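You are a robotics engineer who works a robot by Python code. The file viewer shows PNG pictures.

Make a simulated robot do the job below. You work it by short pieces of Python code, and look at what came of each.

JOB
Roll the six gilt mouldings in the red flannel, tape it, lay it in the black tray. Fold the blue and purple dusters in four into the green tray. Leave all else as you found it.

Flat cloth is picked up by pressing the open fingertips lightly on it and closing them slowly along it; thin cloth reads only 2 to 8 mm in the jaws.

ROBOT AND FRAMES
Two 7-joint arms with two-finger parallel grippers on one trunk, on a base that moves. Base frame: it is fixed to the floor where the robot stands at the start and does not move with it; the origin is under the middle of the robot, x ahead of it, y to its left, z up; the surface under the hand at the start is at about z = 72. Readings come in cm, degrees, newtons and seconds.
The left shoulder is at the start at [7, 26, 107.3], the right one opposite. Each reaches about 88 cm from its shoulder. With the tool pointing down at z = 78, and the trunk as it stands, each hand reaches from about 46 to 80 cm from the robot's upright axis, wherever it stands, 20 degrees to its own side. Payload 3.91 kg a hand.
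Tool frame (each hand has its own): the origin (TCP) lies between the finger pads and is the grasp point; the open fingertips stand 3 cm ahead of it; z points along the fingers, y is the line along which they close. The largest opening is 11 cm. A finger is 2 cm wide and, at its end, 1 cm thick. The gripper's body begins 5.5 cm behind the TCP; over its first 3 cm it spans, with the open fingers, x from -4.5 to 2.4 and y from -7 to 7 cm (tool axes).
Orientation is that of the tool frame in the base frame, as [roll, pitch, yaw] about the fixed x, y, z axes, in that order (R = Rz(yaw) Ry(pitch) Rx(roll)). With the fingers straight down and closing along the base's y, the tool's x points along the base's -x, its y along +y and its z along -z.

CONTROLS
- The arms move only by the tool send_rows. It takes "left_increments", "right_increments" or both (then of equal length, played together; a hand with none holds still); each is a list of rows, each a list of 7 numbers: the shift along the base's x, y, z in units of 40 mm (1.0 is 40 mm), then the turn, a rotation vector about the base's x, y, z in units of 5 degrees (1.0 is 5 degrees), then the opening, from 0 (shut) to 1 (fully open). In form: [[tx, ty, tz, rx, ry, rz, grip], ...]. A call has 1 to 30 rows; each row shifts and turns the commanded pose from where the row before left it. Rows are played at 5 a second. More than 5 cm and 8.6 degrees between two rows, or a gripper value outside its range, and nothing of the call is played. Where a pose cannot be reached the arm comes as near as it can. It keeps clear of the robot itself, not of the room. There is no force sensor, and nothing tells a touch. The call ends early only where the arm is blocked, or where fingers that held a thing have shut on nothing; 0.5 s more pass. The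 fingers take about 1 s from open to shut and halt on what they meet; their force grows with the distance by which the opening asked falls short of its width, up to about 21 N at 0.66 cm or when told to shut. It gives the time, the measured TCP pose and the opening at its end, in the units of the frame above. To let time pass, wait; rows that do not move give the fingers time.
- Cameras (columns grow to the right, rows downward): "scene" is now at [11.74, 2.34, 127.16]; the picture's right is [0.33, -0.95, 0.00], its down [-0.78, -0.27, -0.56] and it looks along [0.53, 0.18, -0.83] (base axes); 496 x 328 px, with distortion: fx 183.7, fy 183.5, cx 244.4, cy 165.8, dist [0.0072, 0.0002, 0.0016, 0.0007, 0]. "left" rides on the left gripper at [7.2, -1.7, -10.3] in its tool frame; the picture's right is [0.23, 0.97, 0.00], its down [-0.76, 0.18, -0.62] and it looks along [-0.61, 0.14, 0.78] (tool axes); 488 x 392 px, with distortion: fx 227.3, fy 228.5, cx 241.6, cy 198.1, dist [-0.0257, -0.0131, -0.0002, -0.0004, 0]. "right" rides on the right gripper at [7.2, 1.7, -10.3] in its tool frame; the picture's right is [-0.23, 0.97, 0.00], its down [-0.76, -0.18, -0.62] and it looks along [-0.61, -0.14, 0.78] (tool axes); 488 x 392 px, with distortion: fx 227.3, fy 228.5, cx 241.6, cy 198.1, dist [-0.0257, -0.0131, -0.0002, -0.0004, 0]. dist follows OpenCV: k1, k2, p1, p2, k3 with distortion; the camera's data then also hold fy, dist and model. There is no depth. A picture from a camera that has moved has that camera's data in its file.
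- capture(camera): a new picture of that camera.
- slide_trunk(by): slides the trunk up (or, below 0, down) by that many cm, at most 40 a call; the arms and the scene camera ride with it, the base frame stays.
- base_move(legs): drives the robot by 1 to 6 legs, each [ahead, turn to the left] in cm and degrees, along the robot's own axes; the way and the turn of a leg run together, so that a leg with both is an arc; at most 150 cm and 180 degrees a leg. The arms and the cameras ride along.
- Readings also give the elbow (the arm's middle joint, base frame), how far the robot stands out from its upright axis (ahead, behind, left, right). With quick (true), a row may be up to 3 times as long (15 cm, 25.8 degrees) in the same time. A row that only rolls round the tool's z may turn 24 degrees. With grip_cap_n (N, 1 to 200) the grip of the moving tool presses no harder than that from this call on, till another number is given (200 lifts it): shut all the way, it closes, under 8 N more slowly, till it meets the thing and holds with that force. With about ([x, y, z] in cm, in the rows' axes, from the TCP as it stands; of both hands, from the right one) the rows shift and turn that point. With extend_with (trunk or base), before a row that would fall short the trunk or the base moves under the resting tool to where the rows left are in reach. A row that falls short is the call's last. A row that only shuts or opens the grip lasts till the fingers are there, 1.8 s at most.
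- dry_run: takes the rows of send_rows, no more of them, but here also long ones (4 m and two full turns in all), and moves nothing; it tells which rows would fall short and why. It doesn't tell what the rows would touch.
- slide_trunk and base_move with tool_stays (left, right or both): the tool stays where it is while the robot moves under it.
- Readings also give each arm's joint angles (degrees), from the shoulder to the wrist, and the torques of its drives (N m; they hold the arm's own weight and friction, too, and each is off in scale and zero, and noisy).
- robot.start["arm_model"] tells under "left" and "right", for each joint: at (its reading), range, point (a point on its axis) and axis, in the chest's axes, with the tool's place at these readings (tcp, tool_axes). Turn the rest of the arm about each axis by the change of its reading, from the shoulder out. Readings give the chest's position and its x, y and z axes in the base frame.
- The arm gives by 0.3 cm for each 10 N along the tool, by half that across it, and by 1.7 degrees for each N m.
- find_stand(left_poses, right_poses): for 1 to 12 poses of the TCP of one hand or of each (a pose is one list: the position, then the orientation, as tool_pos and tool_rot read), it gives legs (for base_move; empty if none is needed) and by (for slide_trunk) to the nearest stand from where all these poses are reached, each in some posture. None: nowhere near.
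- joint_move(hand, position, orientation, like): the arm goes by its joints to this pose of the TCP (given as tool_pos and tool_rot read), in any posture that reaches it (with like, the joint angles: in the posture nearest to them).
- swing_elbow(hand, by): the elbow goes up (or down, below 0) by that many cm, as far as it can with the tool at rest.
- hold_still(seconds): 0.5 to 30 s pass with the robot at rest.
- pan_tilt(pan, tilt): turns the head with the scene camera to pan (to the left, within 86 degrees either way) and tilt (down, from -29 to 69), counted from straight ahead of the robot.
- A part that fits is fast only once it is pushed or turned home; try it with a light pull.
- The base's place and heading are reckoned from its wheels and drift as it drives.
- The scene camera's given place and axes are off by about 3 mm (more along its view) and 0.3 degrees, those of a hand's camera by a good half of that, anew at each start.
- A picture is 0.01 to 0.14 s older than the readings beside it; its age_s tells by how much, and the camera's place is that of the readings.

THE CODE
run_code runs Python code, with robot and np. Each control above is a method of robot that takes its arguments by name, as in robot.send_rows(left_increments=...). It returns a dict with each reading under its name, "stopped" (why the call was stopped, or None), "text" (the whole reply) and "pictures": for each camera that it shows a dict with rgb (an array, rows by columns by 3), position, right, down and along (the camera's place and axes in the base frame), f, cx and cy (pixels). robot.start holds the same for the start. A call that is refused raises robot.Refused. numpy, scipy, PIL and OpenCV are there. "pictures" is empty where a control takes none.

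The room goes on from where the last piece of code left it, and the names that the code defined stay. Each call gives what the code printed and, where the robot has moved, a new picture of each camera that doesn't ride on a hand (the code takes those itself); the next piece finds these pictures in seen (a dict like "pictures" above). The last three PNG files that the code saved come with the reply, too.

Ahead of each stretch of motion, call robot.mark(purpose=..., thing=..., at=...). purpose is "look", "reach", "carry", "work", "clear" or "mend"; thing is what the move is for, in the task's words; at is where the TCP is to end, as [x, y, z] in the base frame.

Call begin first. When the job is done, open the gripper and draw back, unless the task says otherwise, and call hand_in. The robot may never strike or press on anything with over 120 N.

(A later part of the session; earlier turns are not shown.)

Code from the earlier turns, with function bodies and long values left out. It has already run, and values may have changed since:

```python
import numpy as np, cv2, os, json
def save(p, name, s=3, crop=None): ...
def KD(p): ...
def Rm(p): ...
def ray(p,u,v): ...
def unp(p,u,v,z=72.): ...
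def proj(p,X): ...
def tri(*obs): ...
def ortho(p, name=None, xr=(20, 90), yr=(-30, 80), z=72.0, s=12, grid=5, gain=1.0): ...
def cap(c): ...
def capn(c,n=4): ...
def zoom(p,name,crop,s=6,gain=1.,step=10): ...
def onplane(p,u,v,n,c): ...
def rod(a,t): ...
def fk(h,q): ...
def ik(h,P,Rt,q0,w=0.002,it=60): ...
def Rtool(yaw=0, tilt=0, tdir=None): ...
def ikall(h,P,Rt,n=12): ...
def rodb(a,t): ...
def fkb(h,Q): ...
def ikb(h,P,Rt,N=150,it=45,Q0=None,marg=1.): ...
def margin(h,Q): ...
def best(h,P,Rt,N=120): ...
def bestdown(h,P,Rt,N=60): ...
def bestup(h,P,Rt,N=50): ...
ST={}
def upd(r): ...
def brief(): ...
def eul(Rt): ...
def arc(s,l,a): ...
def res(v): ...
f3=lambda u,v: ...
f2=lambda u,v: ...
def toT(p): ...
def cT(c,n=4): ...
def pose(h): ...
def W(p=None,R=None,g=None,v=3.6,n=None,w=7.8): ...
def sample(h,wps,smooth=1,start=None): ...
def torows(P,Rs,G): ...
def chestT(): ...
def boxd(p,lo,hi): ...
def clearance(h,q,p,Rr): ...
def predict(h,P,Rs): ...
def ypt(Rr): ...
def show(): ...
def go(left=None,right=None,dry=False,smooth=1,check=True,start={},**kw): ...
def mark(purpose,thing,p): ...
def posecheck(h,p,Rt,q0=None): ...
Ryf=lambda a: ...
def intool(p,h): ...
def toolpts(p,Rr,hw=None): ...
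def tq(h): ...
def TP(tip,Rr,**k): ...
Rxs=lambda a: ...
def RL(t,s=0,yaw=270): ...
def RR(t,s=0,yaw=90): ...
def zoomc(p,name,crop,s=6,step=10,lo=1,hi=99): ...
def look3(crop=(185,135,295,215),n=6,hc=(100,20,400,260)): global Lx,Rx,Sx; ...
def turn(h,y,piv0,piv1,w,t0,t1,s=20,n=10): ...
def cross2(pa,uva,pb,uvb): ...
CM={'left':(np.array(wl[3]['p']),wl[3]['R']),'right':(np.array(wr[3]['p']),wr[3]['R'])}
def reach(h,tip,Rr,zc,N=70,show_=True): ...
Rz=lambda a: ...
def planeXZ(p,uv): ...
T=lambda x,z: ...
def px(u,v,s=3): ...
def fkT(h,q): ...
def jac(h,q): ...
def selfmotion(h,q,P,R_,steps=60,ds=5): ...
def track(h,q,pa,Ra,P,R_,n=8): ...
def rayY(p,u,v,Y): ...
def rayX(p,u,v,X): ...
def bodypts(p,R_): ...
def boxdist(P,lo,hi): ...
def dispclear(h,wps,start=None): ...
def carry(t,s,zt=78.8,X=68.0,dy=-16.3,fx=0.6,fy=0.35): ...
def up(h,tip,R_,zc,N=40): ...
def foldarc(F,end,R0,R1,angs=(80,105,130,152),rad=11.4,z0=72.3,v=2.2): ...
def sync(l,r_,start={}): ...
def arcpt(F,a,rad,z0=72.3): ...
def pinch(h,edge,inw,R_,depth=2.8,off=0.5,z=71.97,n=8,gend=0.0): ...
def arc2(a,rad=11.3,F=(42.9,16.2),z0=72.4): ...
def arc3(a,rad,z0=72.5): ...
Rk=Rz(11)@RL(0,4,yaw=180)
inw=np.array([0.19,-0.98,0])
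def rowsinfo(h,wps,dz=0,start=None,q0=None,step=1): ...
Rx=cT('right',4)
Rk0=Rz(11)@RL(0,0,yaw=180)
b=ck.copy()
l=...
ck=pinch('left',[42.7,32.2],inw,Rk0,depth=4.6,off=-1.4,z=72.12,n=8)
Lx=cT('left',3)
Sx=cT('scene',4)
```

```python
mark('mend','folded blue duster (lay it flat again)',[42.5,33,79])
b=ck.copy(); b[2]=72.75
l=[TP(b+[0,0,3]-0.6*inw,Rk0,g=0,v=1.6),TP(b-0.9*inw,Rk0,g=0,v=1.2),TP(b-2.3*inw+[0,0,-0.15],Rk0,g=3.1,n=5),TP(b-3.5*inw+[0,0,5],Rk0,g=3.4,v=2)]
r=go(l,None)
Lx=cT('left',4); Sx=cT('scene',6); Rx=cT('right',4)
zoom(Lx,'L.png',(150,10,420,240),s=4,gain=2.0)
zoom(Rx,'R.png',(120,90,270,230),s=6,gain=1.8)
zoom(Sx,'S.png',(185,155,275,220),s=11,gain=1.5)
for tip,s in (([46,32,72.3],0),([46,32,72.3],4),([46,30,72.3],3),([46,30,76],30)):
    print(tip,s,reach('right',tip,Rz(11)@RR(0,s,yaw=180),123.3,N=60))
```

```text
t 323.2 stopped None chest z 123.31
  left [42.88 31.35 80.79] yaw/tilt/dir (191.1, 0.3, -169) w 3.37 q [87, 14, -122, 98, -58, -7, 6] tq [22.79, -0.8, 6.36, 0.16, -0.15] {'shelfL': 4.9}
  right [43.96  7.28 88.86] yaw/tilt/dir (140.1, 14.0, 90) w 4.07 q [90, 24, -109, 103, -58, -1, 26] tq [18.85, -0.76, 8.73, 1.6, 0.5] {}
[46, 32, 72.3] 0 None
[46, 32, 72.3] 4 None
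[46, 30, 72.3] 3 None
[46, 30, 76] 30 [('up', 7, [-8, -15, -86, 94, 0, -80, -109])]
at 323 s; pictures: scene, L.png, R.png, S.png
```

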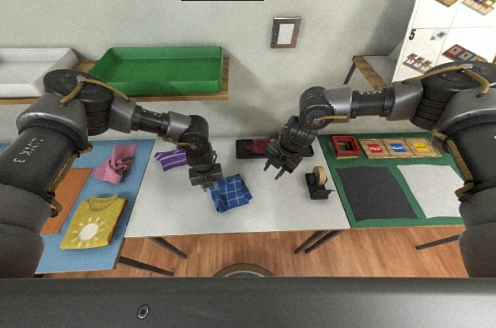

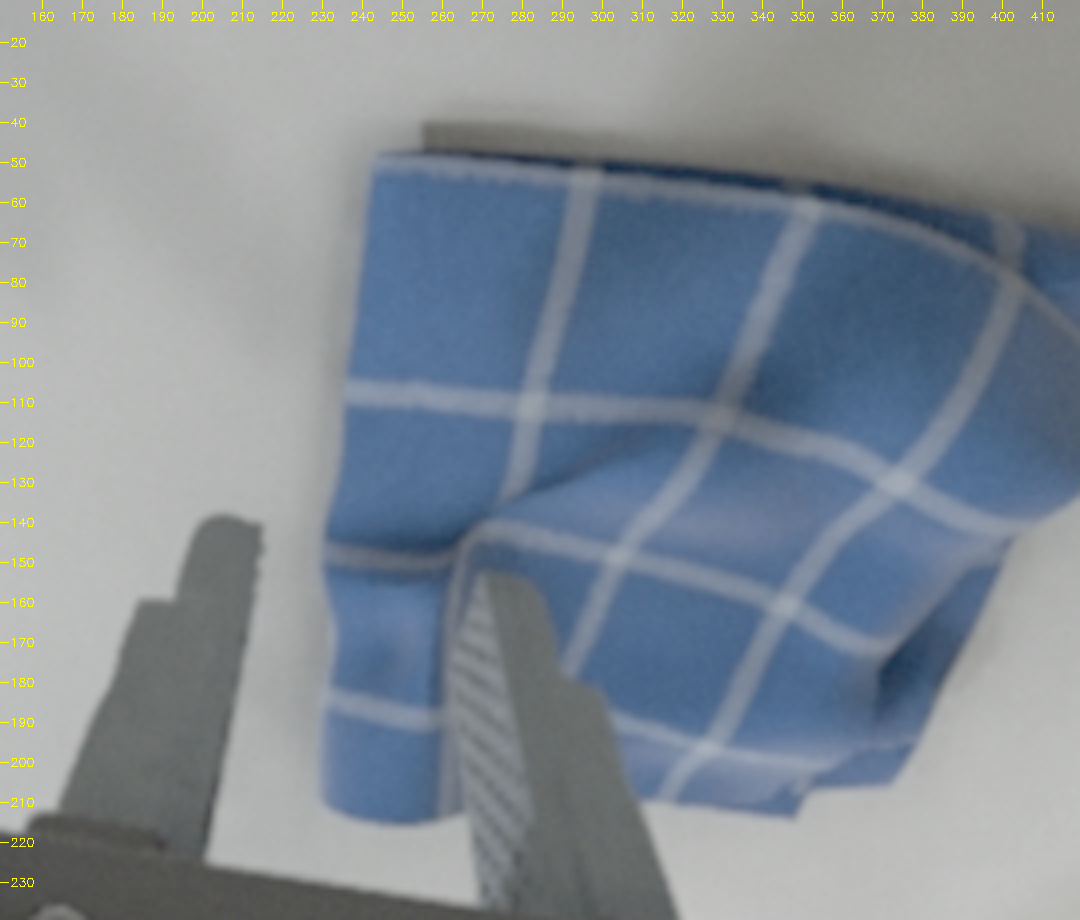

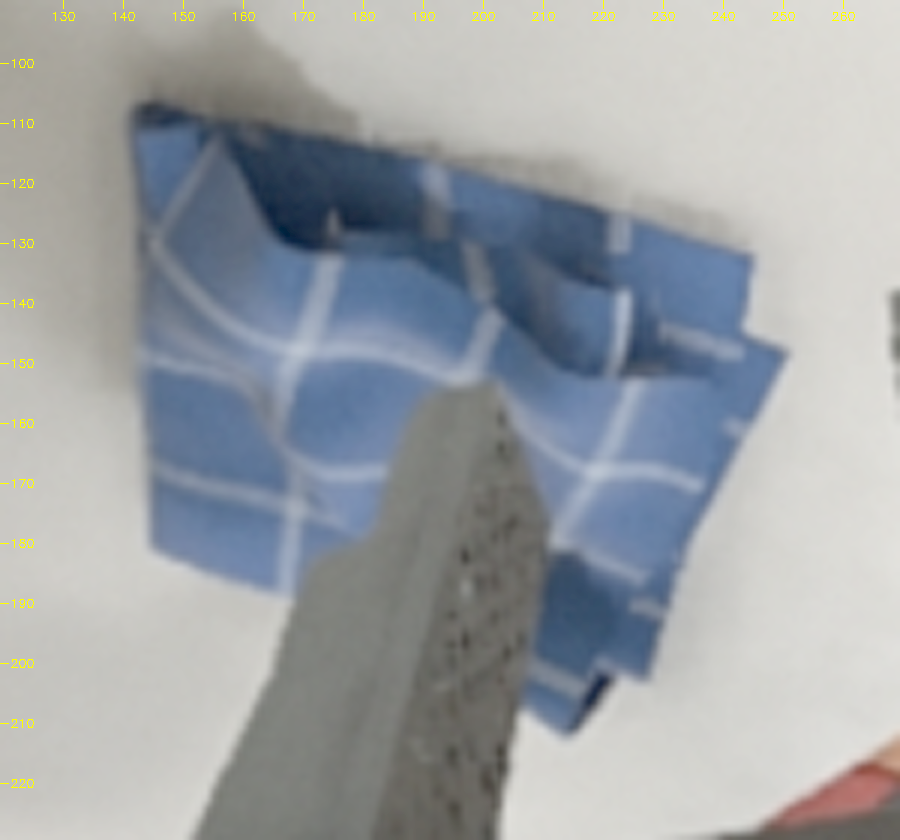

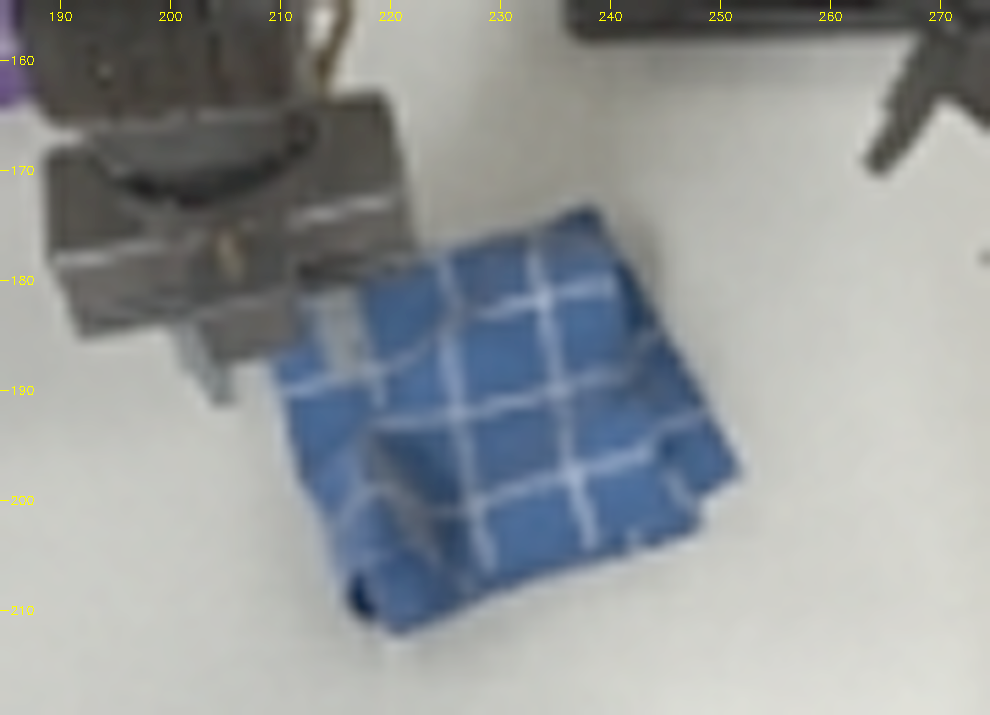

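```python
Lx=cT('left',8); Sx=cT('scene',10)
ortho(Lx,'O.png',xr=(32,56),yr=(13,39),z=72.7,s=38,grid=1,gain=2.0)
ortho(Sx,'O2.png',xr=(32,56),yr=(13,39),z=72.7,s=38,grid=1,gain=1.4)
```

```text
at 323 s; pictures: O.png, O2.png
```

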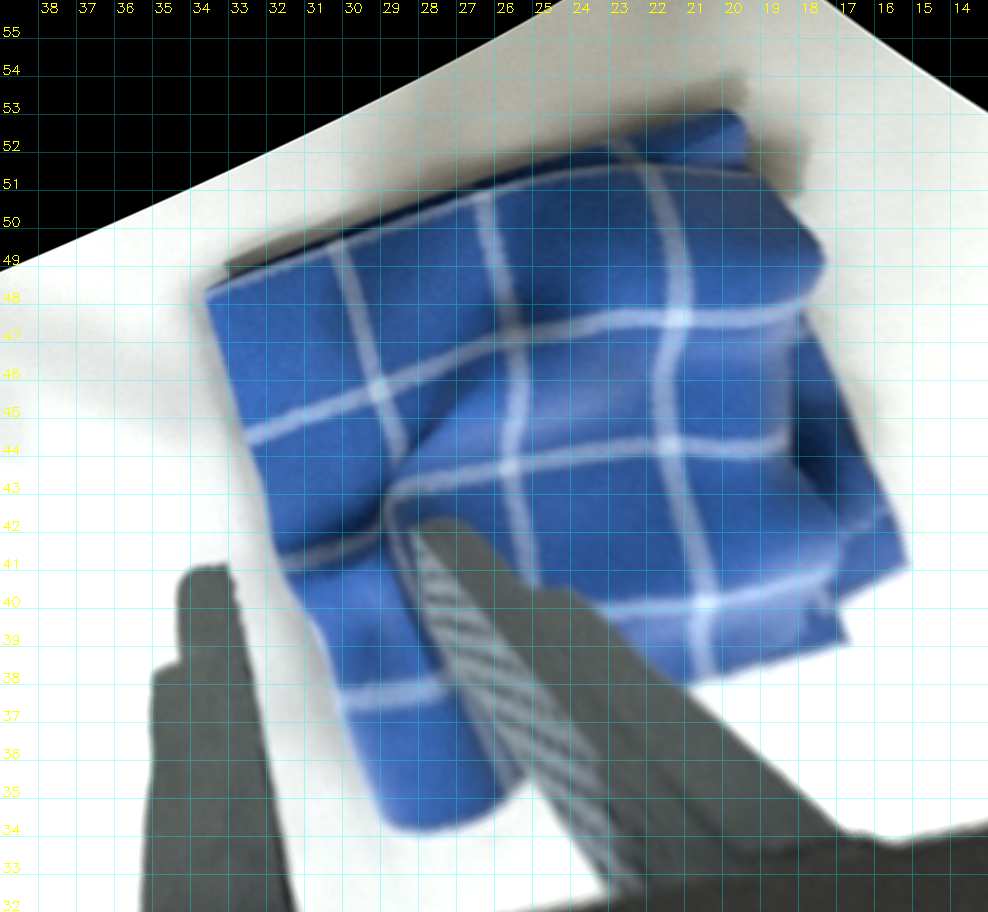

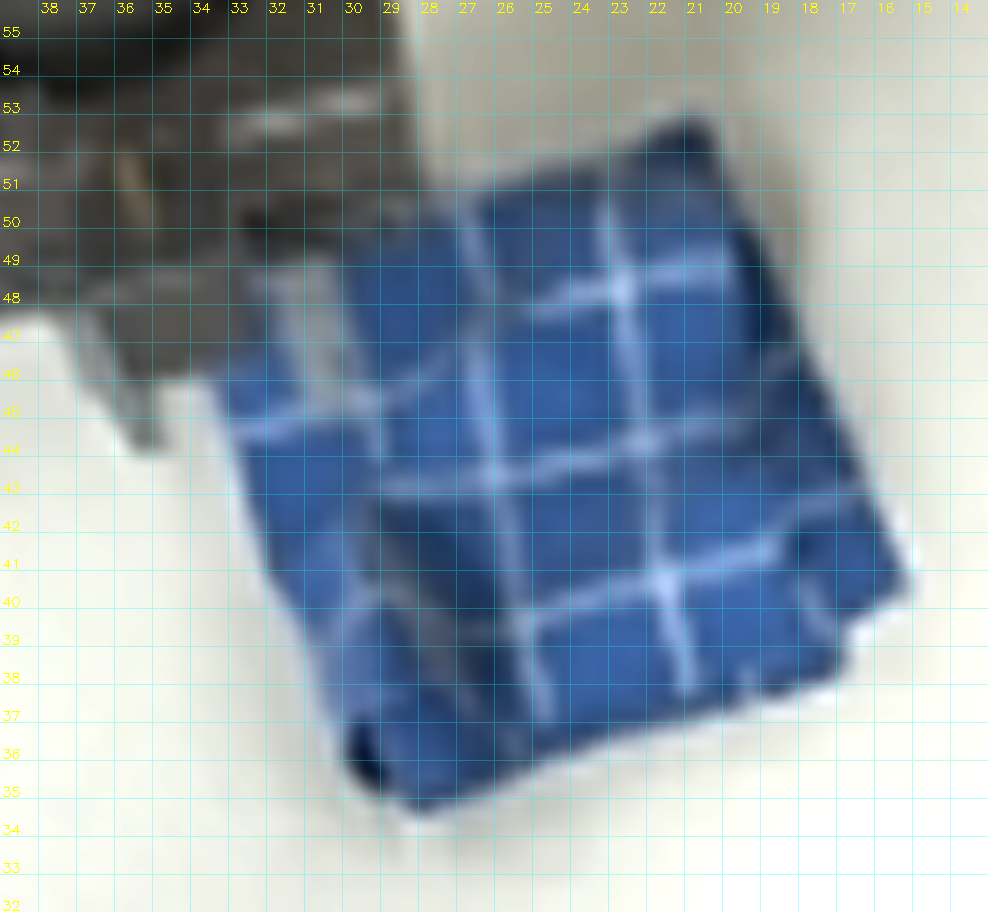

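```python
inw=np.array([-0.945,-0.326,0]); Ek=np.array([50.8,27.2,0])
Rk=Rz(19)@RL(-2.5,0,yaw=90)
print(Rk.round(2))
c=Ek+inw*2.3
l=[TP(c+[-2,2,76.5],Rz(19)@RL(0,0,yaw=125),g=5.4),TP(c+[0,0,74.6],Rk,g=5.4)]
go(l+[TP(c+[0,0,72.1],Rk,g=5.4)],None,dry=True)
rowsinfo('left',l+[TP(c+[0,0,72.1],Rk,g=5.4)],step=2)
```

```text
[[ 0.33 -0.94 -0.04]
 [-0.95 -0.33 -0.01]
 [ 0.    0.04 -1.  ]]
rows {'left': 13}
 pred left err 0.0 margin 8 {'shelfL': 2.7, 'tray': 4.9} q [86, -1, -139, 73, -42, 11, -79]
every row is in reach
0 [42.9 31.3 77.8] [  87   14 -122   98  -58   -7    6] 0.0 {'shelfL': np.float64(4.8)}
2 [43.9 30.5 77.4] [  88   12 -123   95  -56   -5   -8] 0.0 {'shelfL': np.float64(4.2)}
4 [45.  29.7 77.1] [  89   10 -126   92  -54   -2  -22] 0.0 {'shelfL': np.float64(3.7), 'tray': np.float64(5.7)}
6 [46.1 28.9 76.7] [  89    7 -128   89  -52    0  -36] 0.0 {'shelfL': np.float64(3.2), 'tray': np.float64(5.3)}
8 [47.  28.  76.1] [  89    5 -131   85  -49    3  -50] 0.0 {'shelfL': np.float64(2.8), 'tray': np.float64(5.0)}
10 [47.8 27.2 75.4] [  89    2 -134   81  -46    7  -64] 0.0 {'shelfL': np.float64(2.7), 'tray': np.float64(4.9)}
12 [48.5 26.5 74.1] [  88    0 -137   76  -43   11  -76] 0.0 {'shelfL': np.float64(3.1), 'tray': np.float64(5.1)}
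at 323 s; pictures: scene
```

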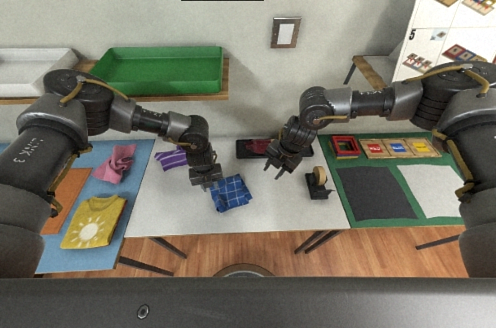

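```python
mark('reach','folded blue duster (far edge, all four layers)',[48.6,26.4,75.1])
r=go(l,None)
ck=pinch('left',Ek,inw,Rk,depth=5.0,off=0.45,z=72.02,n=10)
Lx=cT('left',3); zoom(Lx,'L0.png',(90,10,380,240),s=4,gain=2.0)
Sx=cT('scene',4); zoom(Sx,'S.png',(185,155,275,220),s=11,gain=1.5)
Rx=cT('right',4); zoom(Rx,'R.png',(120,90,270,230),s=6,gain=1.8)
```

```text
t 326.1 stopped None chest z 123.29
  left [48.82 26.41 77.62] yaw/tilt/dir (108.9, 2.5, -161) w 5.37 q [85, 3, -127, 74, -52, 7, -84] tq [24.41, -1.44, 5.11, -1.3, -0.07] {'shelfL': 2.2, 'tray': 4.5}
  right [43.96  7.3  88.87] yaw/tilt/dir (140.1, 14.0, 90) w 4.07 q [90, 24, -109, 103, -58, -1, 26] tq [19.38, -0.38, 8.99, 1.28, 0.47] {}
t 327.1 stopped None chest z 123.3
  left [48.74 26.56 75.25] yaw/tilt/dir (109.1, 2.6, -161) w 5.37 q [82, 2, -128, 71, -51, 7, -86] tq [21.86, -1.76, 4.02, -1.05, 0.08] {'shelfL': 3.8}
  right [43.89  7.28 88.92] yaw/tilt/dir (140.1, 14.0, 90) w 4.07 q [90, 24, -109, 103, -58, -1, 26] tq [18.46, -0.47, 8.98, 1.38, 0.57] {}
give [-0.03  0.06  0.23]
t 329.8 stopped None chest z 123.29
  left [46.35 25.74 75.36] yaw/tilt/dir (109.1, 2.2, -158) w 0.52 q [82, 2, -127, 77, -51, 3, -82] tq [20.21, -1.29, 4.14, 0.13, -0.07] {'shelfL': 4.9}
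  right [43.91  7.28 88.9 ] yaw/tilt/dir (140.1, 14.0, 90) w 4.07 q [90, 24, -109, 103, -58, -1, 26] tq [19.15, -0.23, 8.9, 1.19, 0.49] {}
at 330 s; pictures: scene, L0.png, S.png, R.png
```

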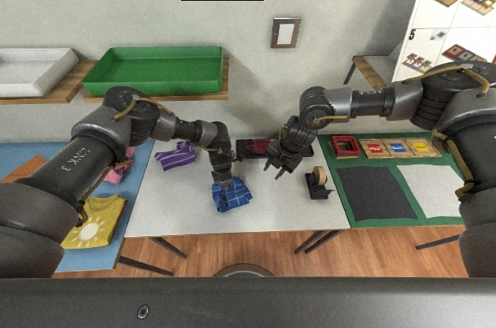

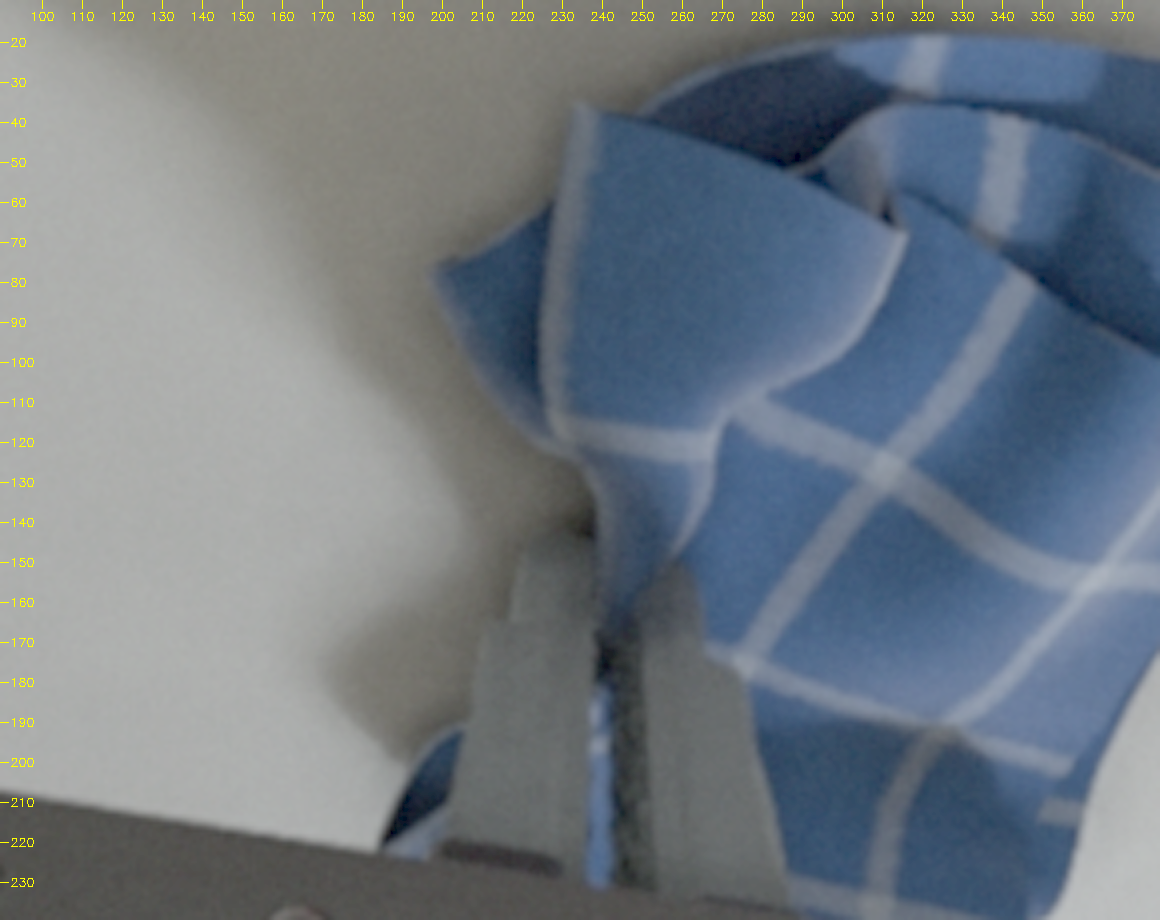

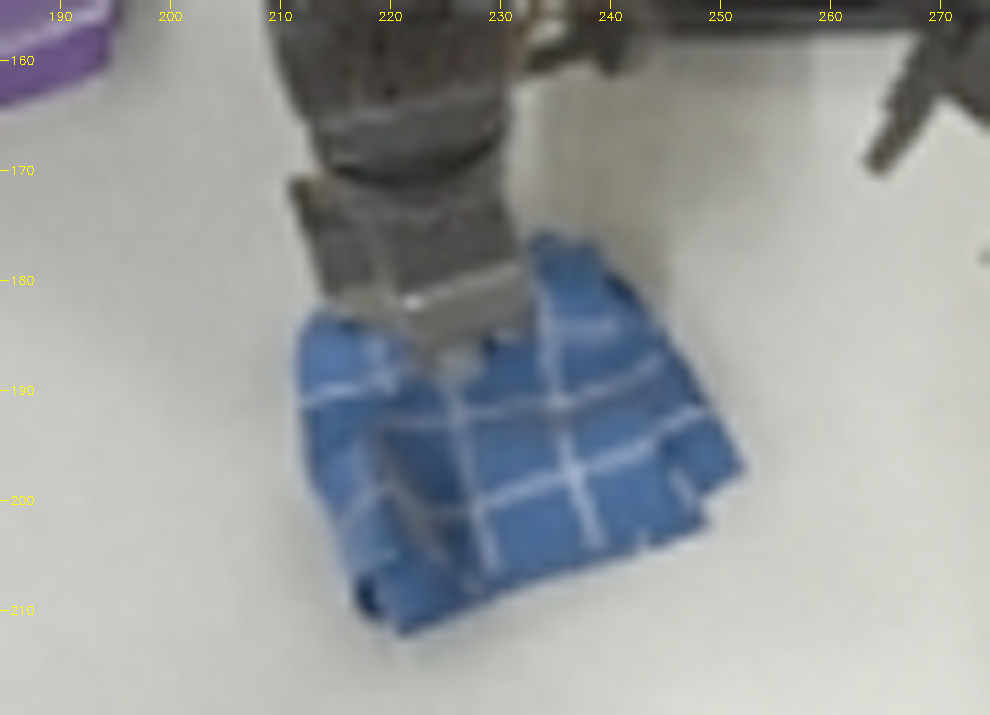

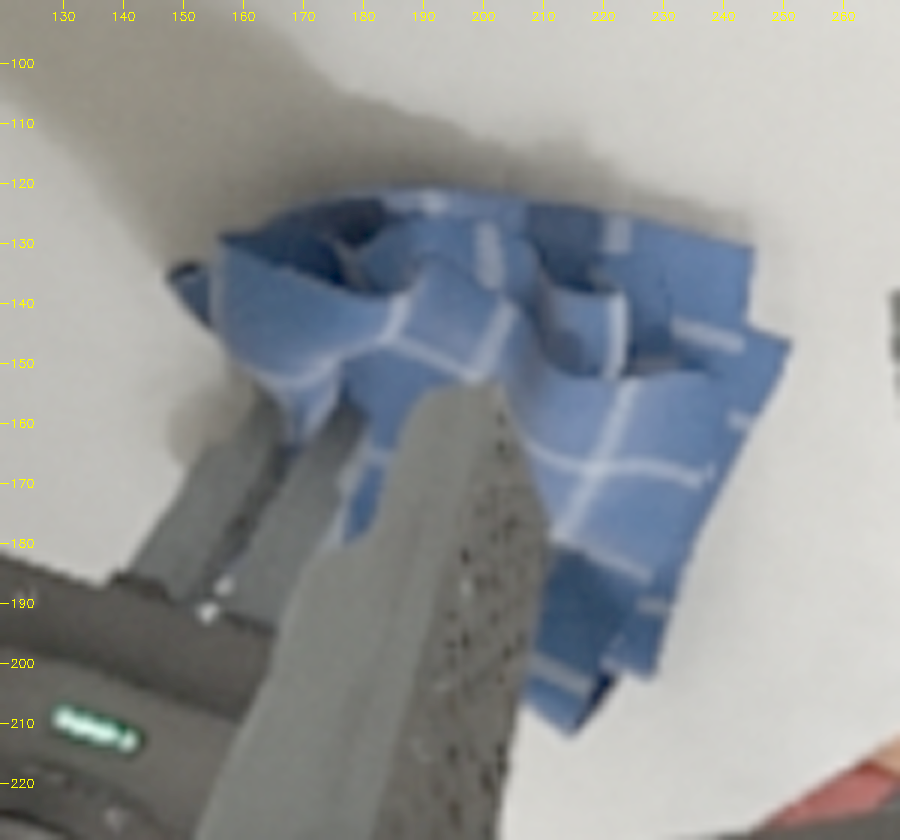

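```python
mark('carry','folded blue duster (to the green tray)',[60,51.7,116.2])
Rk1=Rz(19)@RL(2,0,yaw=90)
r=go([TP(ck+[0,0,1.5]+0.3*inw,Rk,g=0,v=1),TP(ck+[0,0,6]+2.0*inw,Rk1,g=0,v=1.6)],None,start={'left':CM['left']})
Lx=cT('left',3); zoom(Lx,'L0.png',(90,0,380,240),s=4,gain=2.0)
Sx=cT('scene',4); zoom(Sx,'S.png',(185,155,275,220),s=11,gain=1.5)
Rx=cT('right',4); zoom(Rx,'R.png',(120,90,270,230),s=6,gain=1.8)
```

```text
t 331.4 stopped None chest z 123.28
  left [44.19 24.99 81.08] yaw/tilt/dir (109.2, 1.9, 16) w 0.48 q [89, 4, -124, 91, -57, -4, -71] tq [23.57, -0.72, 5.85, -0.39, -0.17] {'shelfL': 4.8}
  right [43.94  7.26 88.89] yaw/tilt/dir (140.1, 14.0, 90) w 4.07 q [90, 24, -109, 103, -58, -1, 26] tq [19.14, -0.21, 8.72, 1.46, 0.52] {}
at 332 s; pictures: scene, L0.png, S.png, R.png
```

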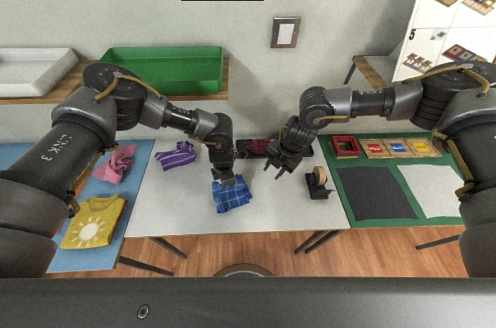

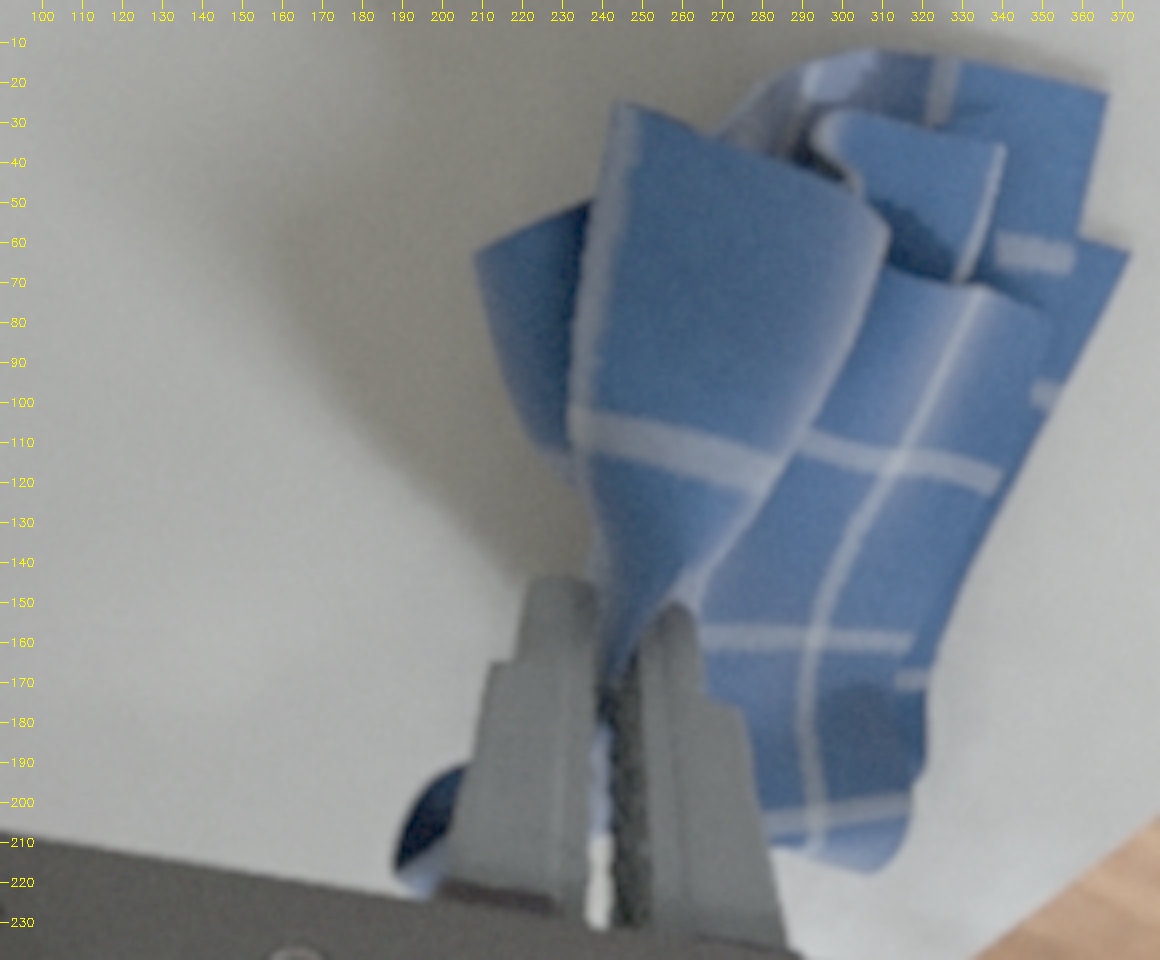

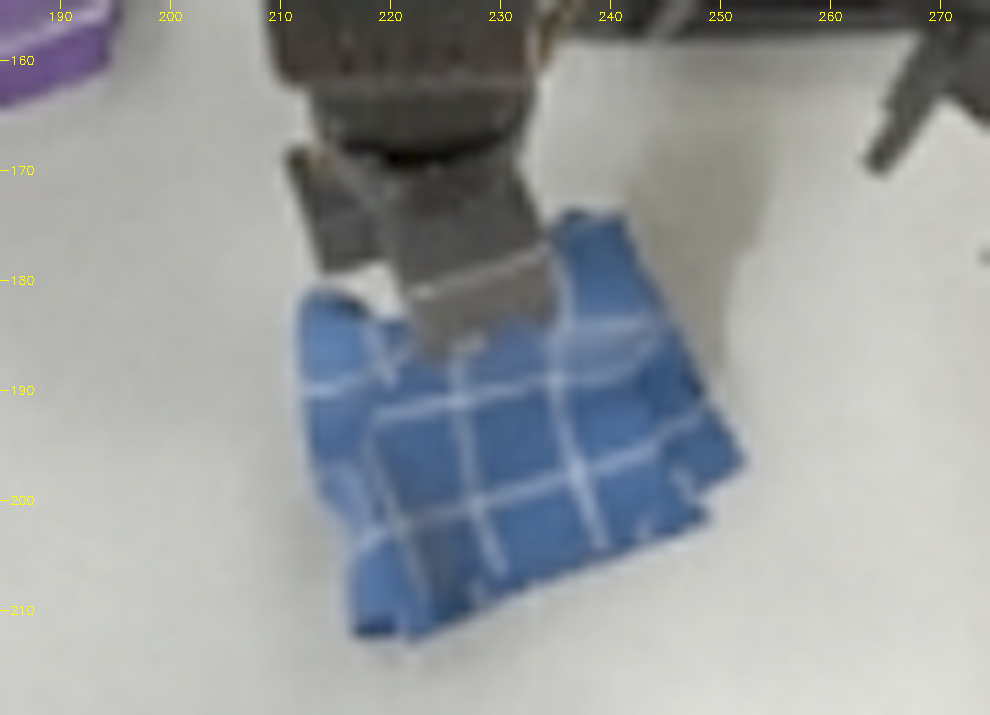

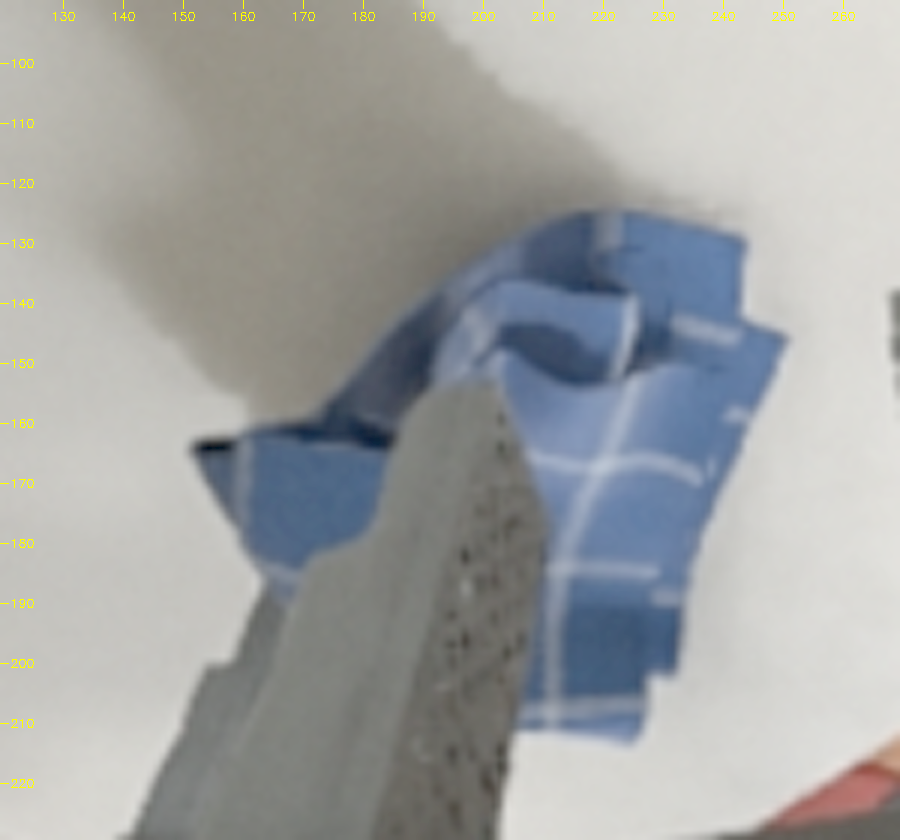

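```python
l=[TP([42,24.6,83],Rz(19)@RL(0,0,yaw=90),g=0,v=1.6),TP([40.5,26,89],RL(0,4,yaw=150),g=0,v=1.8)]
go(l,None,dry=True)
r=go(l,None)
r=robot.hold_still(seconds=0.5); upd(r)
Lx=cT('left',3); zoom(Lx,'L0.png',(90,0,380,240),s=4,gain=2.0)
Sx=cT('scene',4); zoom(Sx,'S.png',(185,150,275,220),s=11,gain=1.5)
Rx=cT('right',4); save(Rx,'R.png',2)
```

```text
rows {'left': 10}
 pred left err 0.0 margin 18 {'shelfL': 4.8, 'tray': 6.7} q [97, 13, -111, 111, -65, -1, -22]
every row is in reach
t 334.0 stopped None chest z 123.28
  left [40.54 26.27 92.  ] yaw/tilt/dir (150.1, 3.9, -89) w 0.48 q [97, 13, -111, 111, -66, -1, -22] tq [22.36, -0.59, 7.13, -0.6, -0.1] {}
  right [43.94  7.28 88.88] yaw/tilt/dir (140.1, 14.0, 90) w 4.07 q [90, 24, -109, 103, -58, -1, 26] tq [19.28, -0.48, 8.71, 1.12, 0.53] {}
at 336 s; pictures: scene, L0.png, S.png, R.png
```

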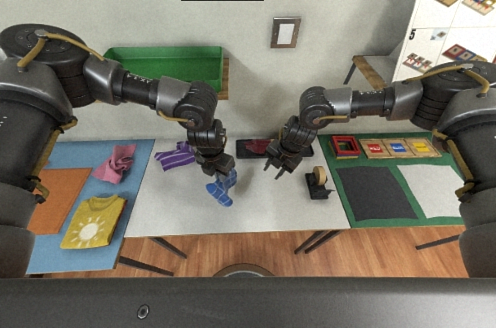

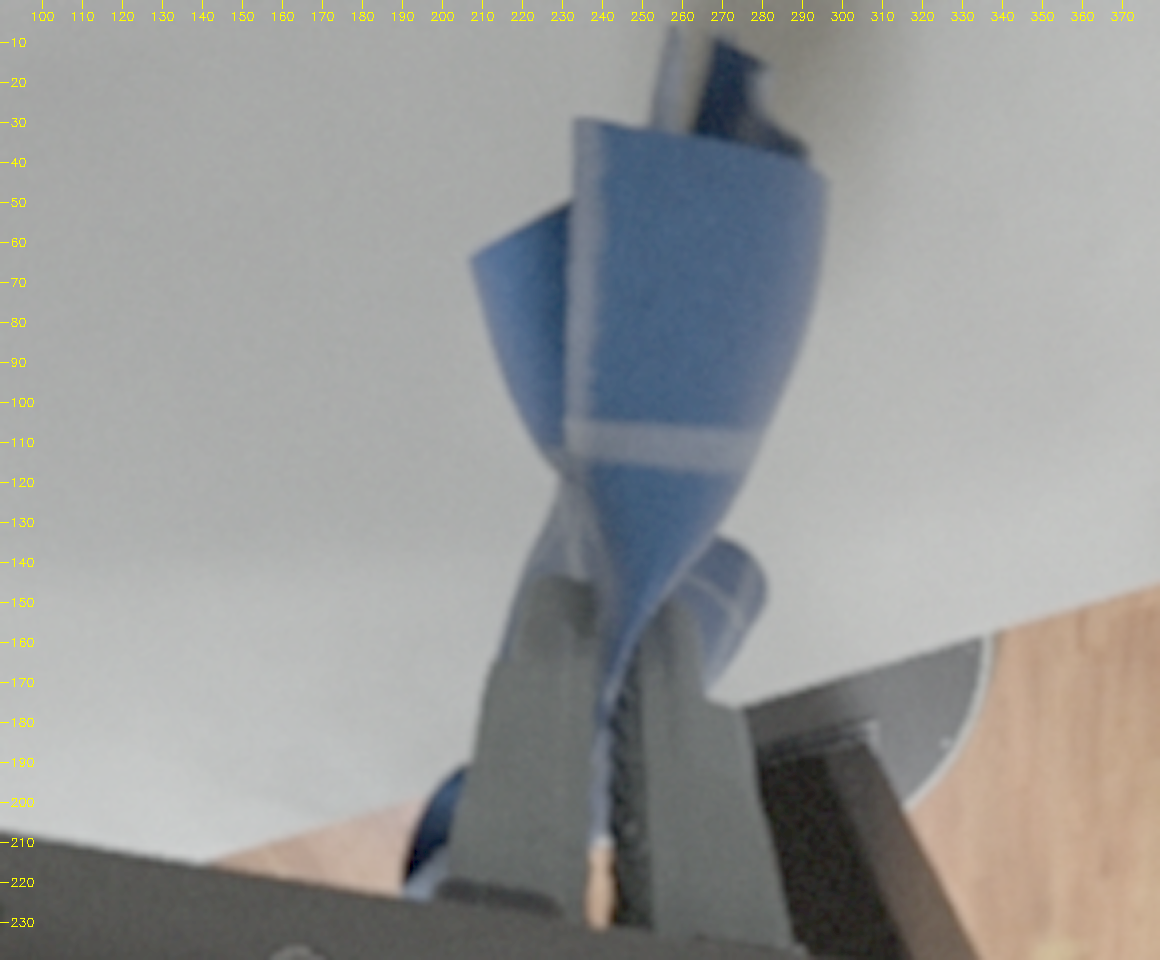

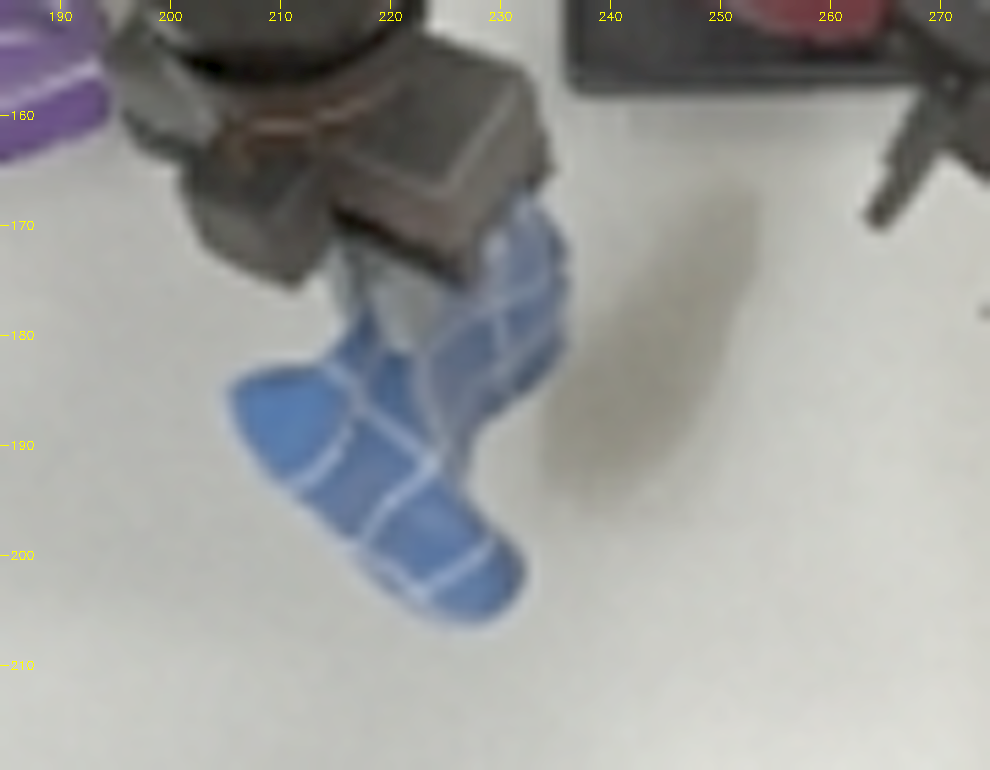

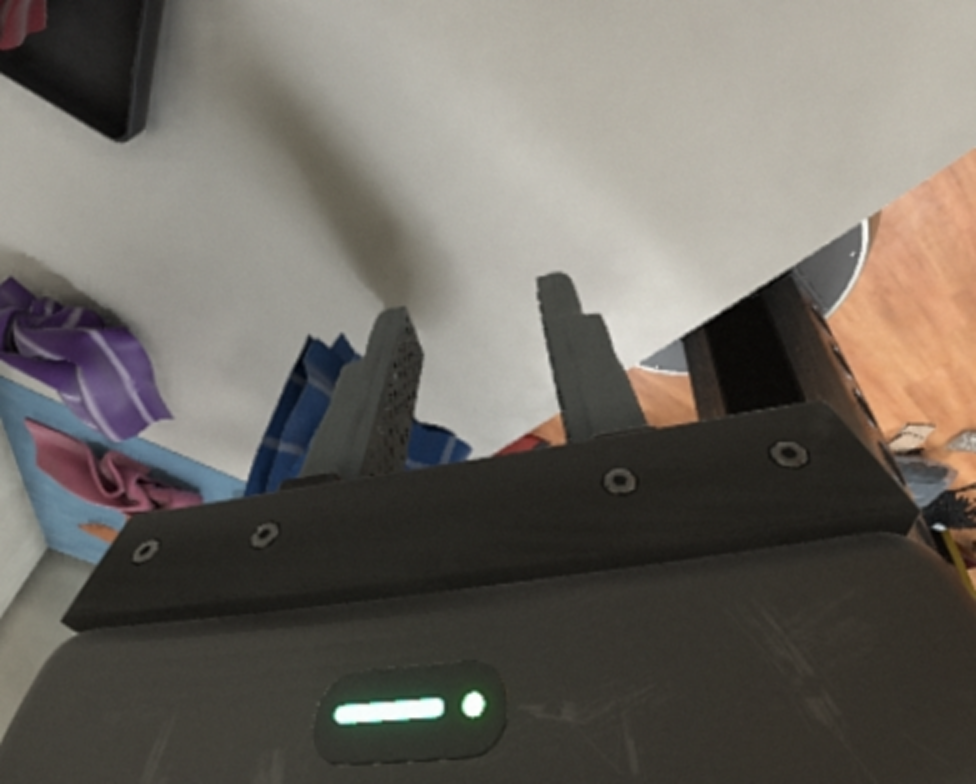

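```python
def trayp(t,t2):
    return [TP([38,32,105],RL(5,6,yaw=180),g=0),TP([42,36,127],RL(15,8,yaw=180),g=0),TP([54,38,130],RL(t,4,yaw=180),g=0),TP([65.5,38,127],RL(t,0,yaw=180),g=0),TP([65.5,53.5,115],RL(t2,0,yaw=180),g=0)]
go(trayp(28,20),None,dry=True)
rowsinfo('left',trayp(28,20),step=2)
print(); rowsinfo('left',trayp(20,12),dz=17,step=2)
```

```text
rows {'left': 26}
 pred left err 0.0 margin 2 {'shelfL': 3.9, 'tray': 3.9, 'wall': 6.5} q [124, 31, -122, 69, -71, 19, -50]
every row is in reach
0 [40.6 26.1 89. ] [  97   13 -111  110  -66   -1  -22] 0.0 {'shelfL': np.float64(5.5)}
2 [39.5 28.4 95.4] [ 104   19 -106  120  -69    3   -5] 0.0 {'shelfL': np.float64(4.4), 'tray': np.float64(5.8)}
4 [ 38.5  30.8 101.8] [ 112   24 -102  128  -71    9   10] 0.0 {}
6 [ 38.6  32.6 108.1] [120  28 -98 129 -73  16  16] 0.0 {}
8 [ 39.7  33.7 114.4] [127  30 -96 126 -75  23  11] 0.0 {}
10 [ 40.9  34.9 120.7] [134  32 -94 121 -79  29   4] 0.0 {}
12 [ 42.6  36.  126.4] [140  32 -96 113 -82  33  -4] 0.0 {}
14 [ 48.   37.  128.5] [ 141   29 -102  104  -82   27  -13] 0.0 {}
16 [ 54.   37.9 129.6] [ 140   26 -106   94  -80   21  -21] 0.0 {}
18 [ 59.8  38.  128.5] [ 136   21 -110   81  -78   19  -29] 0.0 {}
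20 [ 64.8  38.6 126.7] [ 132   16 -115   68  -76   20  -37] 0.0 {}
22 [ 65.5  43.2 123. ] [ 129   21 -117   69  -74   20  -40] 0.0 {}
24 [ 65.5  48.3 119. ] [ 127   26 -120   70  -73   19  -44] 0.0 {}
26 [ 65.5  53.5 115. ] [ 124   31 -122   69  -71   19  -50] 0.0 {'tray': np.float64(3.9)}

0 [40.6 26.1 89. ] [  78    9 -120   92  -54  -12  -36] 0.0 {'shelfL': np.float64(5.5)}
2 [39.5 28.4 95.4] [  84   16 -116  107  -60  -15  -18] 0.0 {'shelfL': np.float64(4.4), 'tray': np.float64(5.8)}
4 [ 38.5  30.8 101.8] [  91   21 -112  119  -65  -15    1] 0.0 {}
6 [ 38.6  32.6 108.1] [  98   25 -109  127  -68  -11   12] 0.0 {}
8 [ 39.7  33.7 114.4] [ 107   28 -106  131  -70   -5   13] 0.0 {}
10 [ 40.9  34.9 120.7] [ 115   32 -102  132  -72    3   12] 0.0 {}
12 [ 42.6  36.  126.4] [ 121   34 -100  130  -74    9    8] 0.0 {}
14 [ 48.   37.  128.5] [ 122   33 -101  118  -76    9   -2] 0.0 {}
16 [ 54.   37.9 129.6] [ 121   30 -104  105  -76    8  -13] 0.0 {}
18 [ 59.8  38.  128.5] [ 119   25 -108   90  -75    8  -23] 0.0 {}
20 [ 64.8  38.6 126.7] [ 115   20 -112   75  -73   10  -32] 0.0 {}
22 [ 65.5  43.2 123. ] [ 112   23 -114   72  -70   11  -38] 0.0 {'wall': np.float64(5.8)}
24 [ 65.5  48.3 119. ] [ 109   27 -117   70  -68   12  -44] 0.0 {'wall': np.float64(5.1)}
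26 [ 65.5  53.5 115. ] [ 105   30 -120   64  -65   14  -51] 0.0 {'tray': np.float64(4.9), 'wall': np.float64(4.5)}
at 336 s; pictures: scene
```

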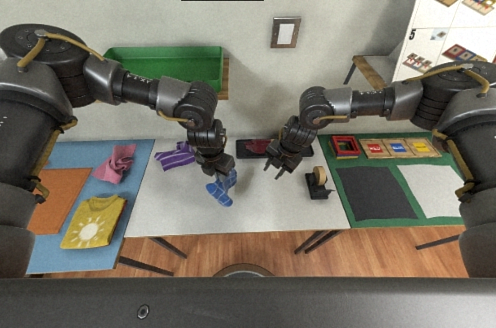

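```python
r=robot.slide_trunk(by=17); upd(r); show()
l=[TP([40,32,120],RL(6,6,yaw=180),g=0,v=3.2),TP([46,37,130],RL(12,5,yaw=180),g=0,v=3),TP([56,40,131],RL(16,3,yaw=180),g=0,v=2.5),TP([64.5,41,129.5],RL(16,0,yaw=180),g=0,v=2)]
go(l,None,dry=True)
```

```text
t 338.6 stopped None chest z 140.26
  left [ 40.53  26.22 108.87] yaw/tilt/dir (149.9, 3.8, -90) w 0.48 q [97, 13, -112, 111, -65, -1, -22] tq [22.83, 0.09, 7.5, -0.06, -0.01] {'tray': 4.4}
  right [ 44.     7.28 105.81] yaw/tilt/dir (140.2, 14.0, 90) w 4.07 q [90, 24, -109, 103, -58, -1, 26] tq [19.17, 0.01, 8.97, 1.9, 0.42] {}
rows {'left': 20}
 pred left err 0.0 margin 6 {'shelfL': 6.5, 'tray': 4.4, 'wall': 6.5} q [119, 19, -115, 69, -75, 18, -38]
every row is in reach
at 339 s; pictures: scene
```

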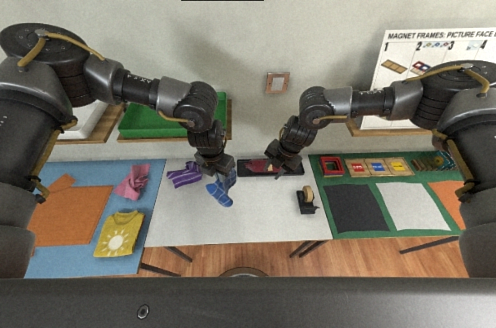

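```python
r=go(l,None)
r=robot.hold_still(seconds=0.5); upd(r)
Lx=cT('left',3); save(Lx,'L0.png',2)
Sx=cT('scene',6); zoom(Sx,'S.png',(110,45,240,145),s=9,gain=1.3)
```

```text
t 343.6 stopped None chest z 140.28
  left [ 63.67  41.07 132.45] yaw/tilt/dir (179.8, 16.3, -1) w 0.48 q [122, 18, -122, 72, -69, 22, -35] tq [26.4, -1.39, 5.76, -2.85, 0.31] {}
  right [ 43.97   7.3  105.89] yaw/tilt/dir (140.1, 14.0, 90) w 4.07 q [90, 24, -109, 104, -58, -1, 26] tq [19.01, -0.09, 8.65, 1.2, 0.52] {}
at 345 s; pictures: scene, L0.png, S.png
```

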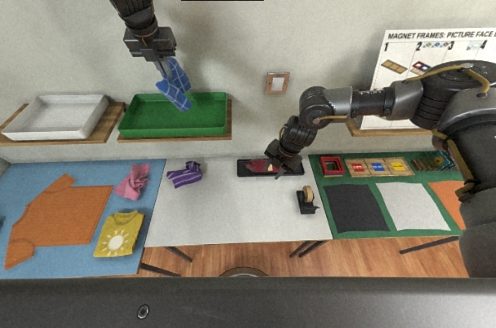

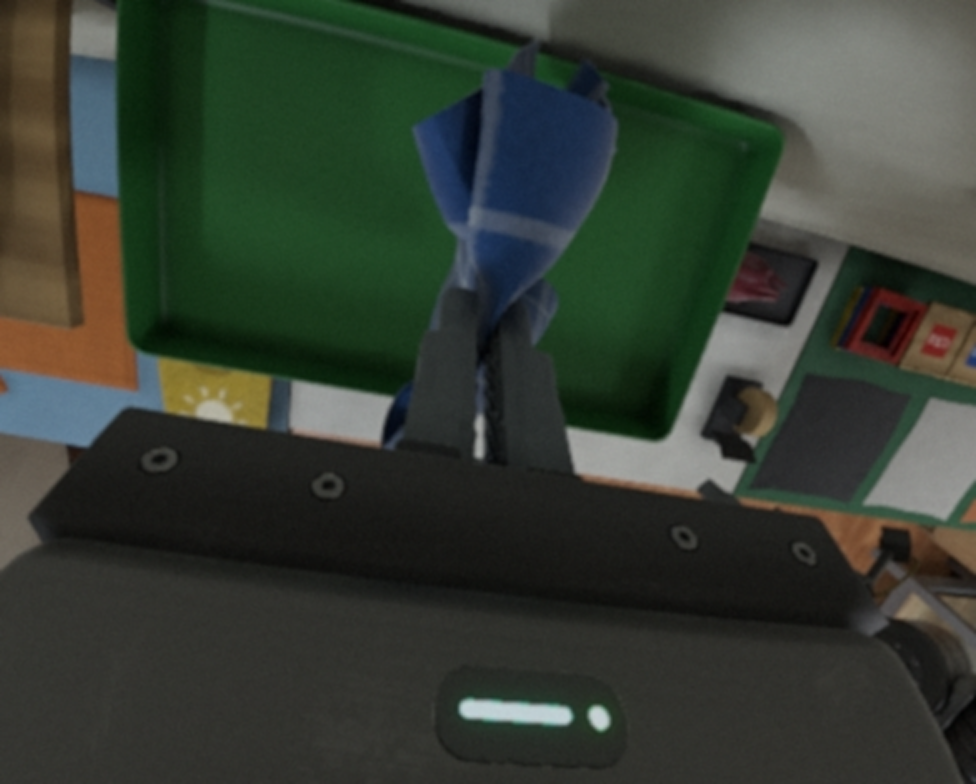

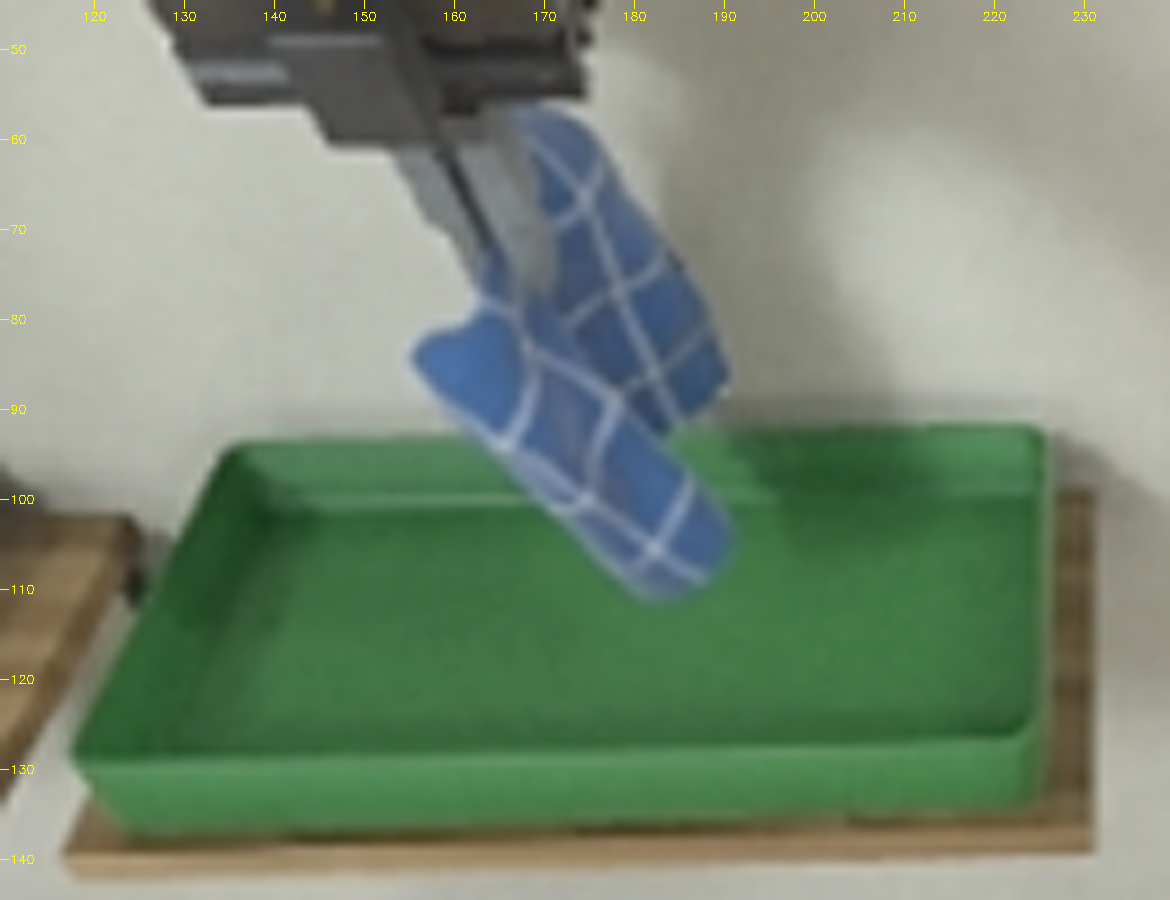

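```python
show()
ps=cT('scene',3); save(ps,'s.png',2)
pl=cT('left',3); save(pl,'l.png',2)
pr=cT('right',3); save(pr,'r.png',2)
```

```text
t 344.1 stopped None chest z 140.28
  left [ 63.68  41.06 132.47] yaw/tilt/dir (179.9, 16.3, -1) w 0.48 q [122, 18, -122, 72, -69, 22, -35] tq [25.69, -1.31, 5.75, -3.41, 0.15] {}
  right [ 43.97   7.29 105.89] yaw/tilt/dir (140.1, 14.0, 90) w 4.07 q [90, 24, -109, 103, -58, -1, 26] tq [18.94, -0.2, 8.78, 1.06, 0.51] {}
at 345 s; pictures: s.png, l.png, r.png
```

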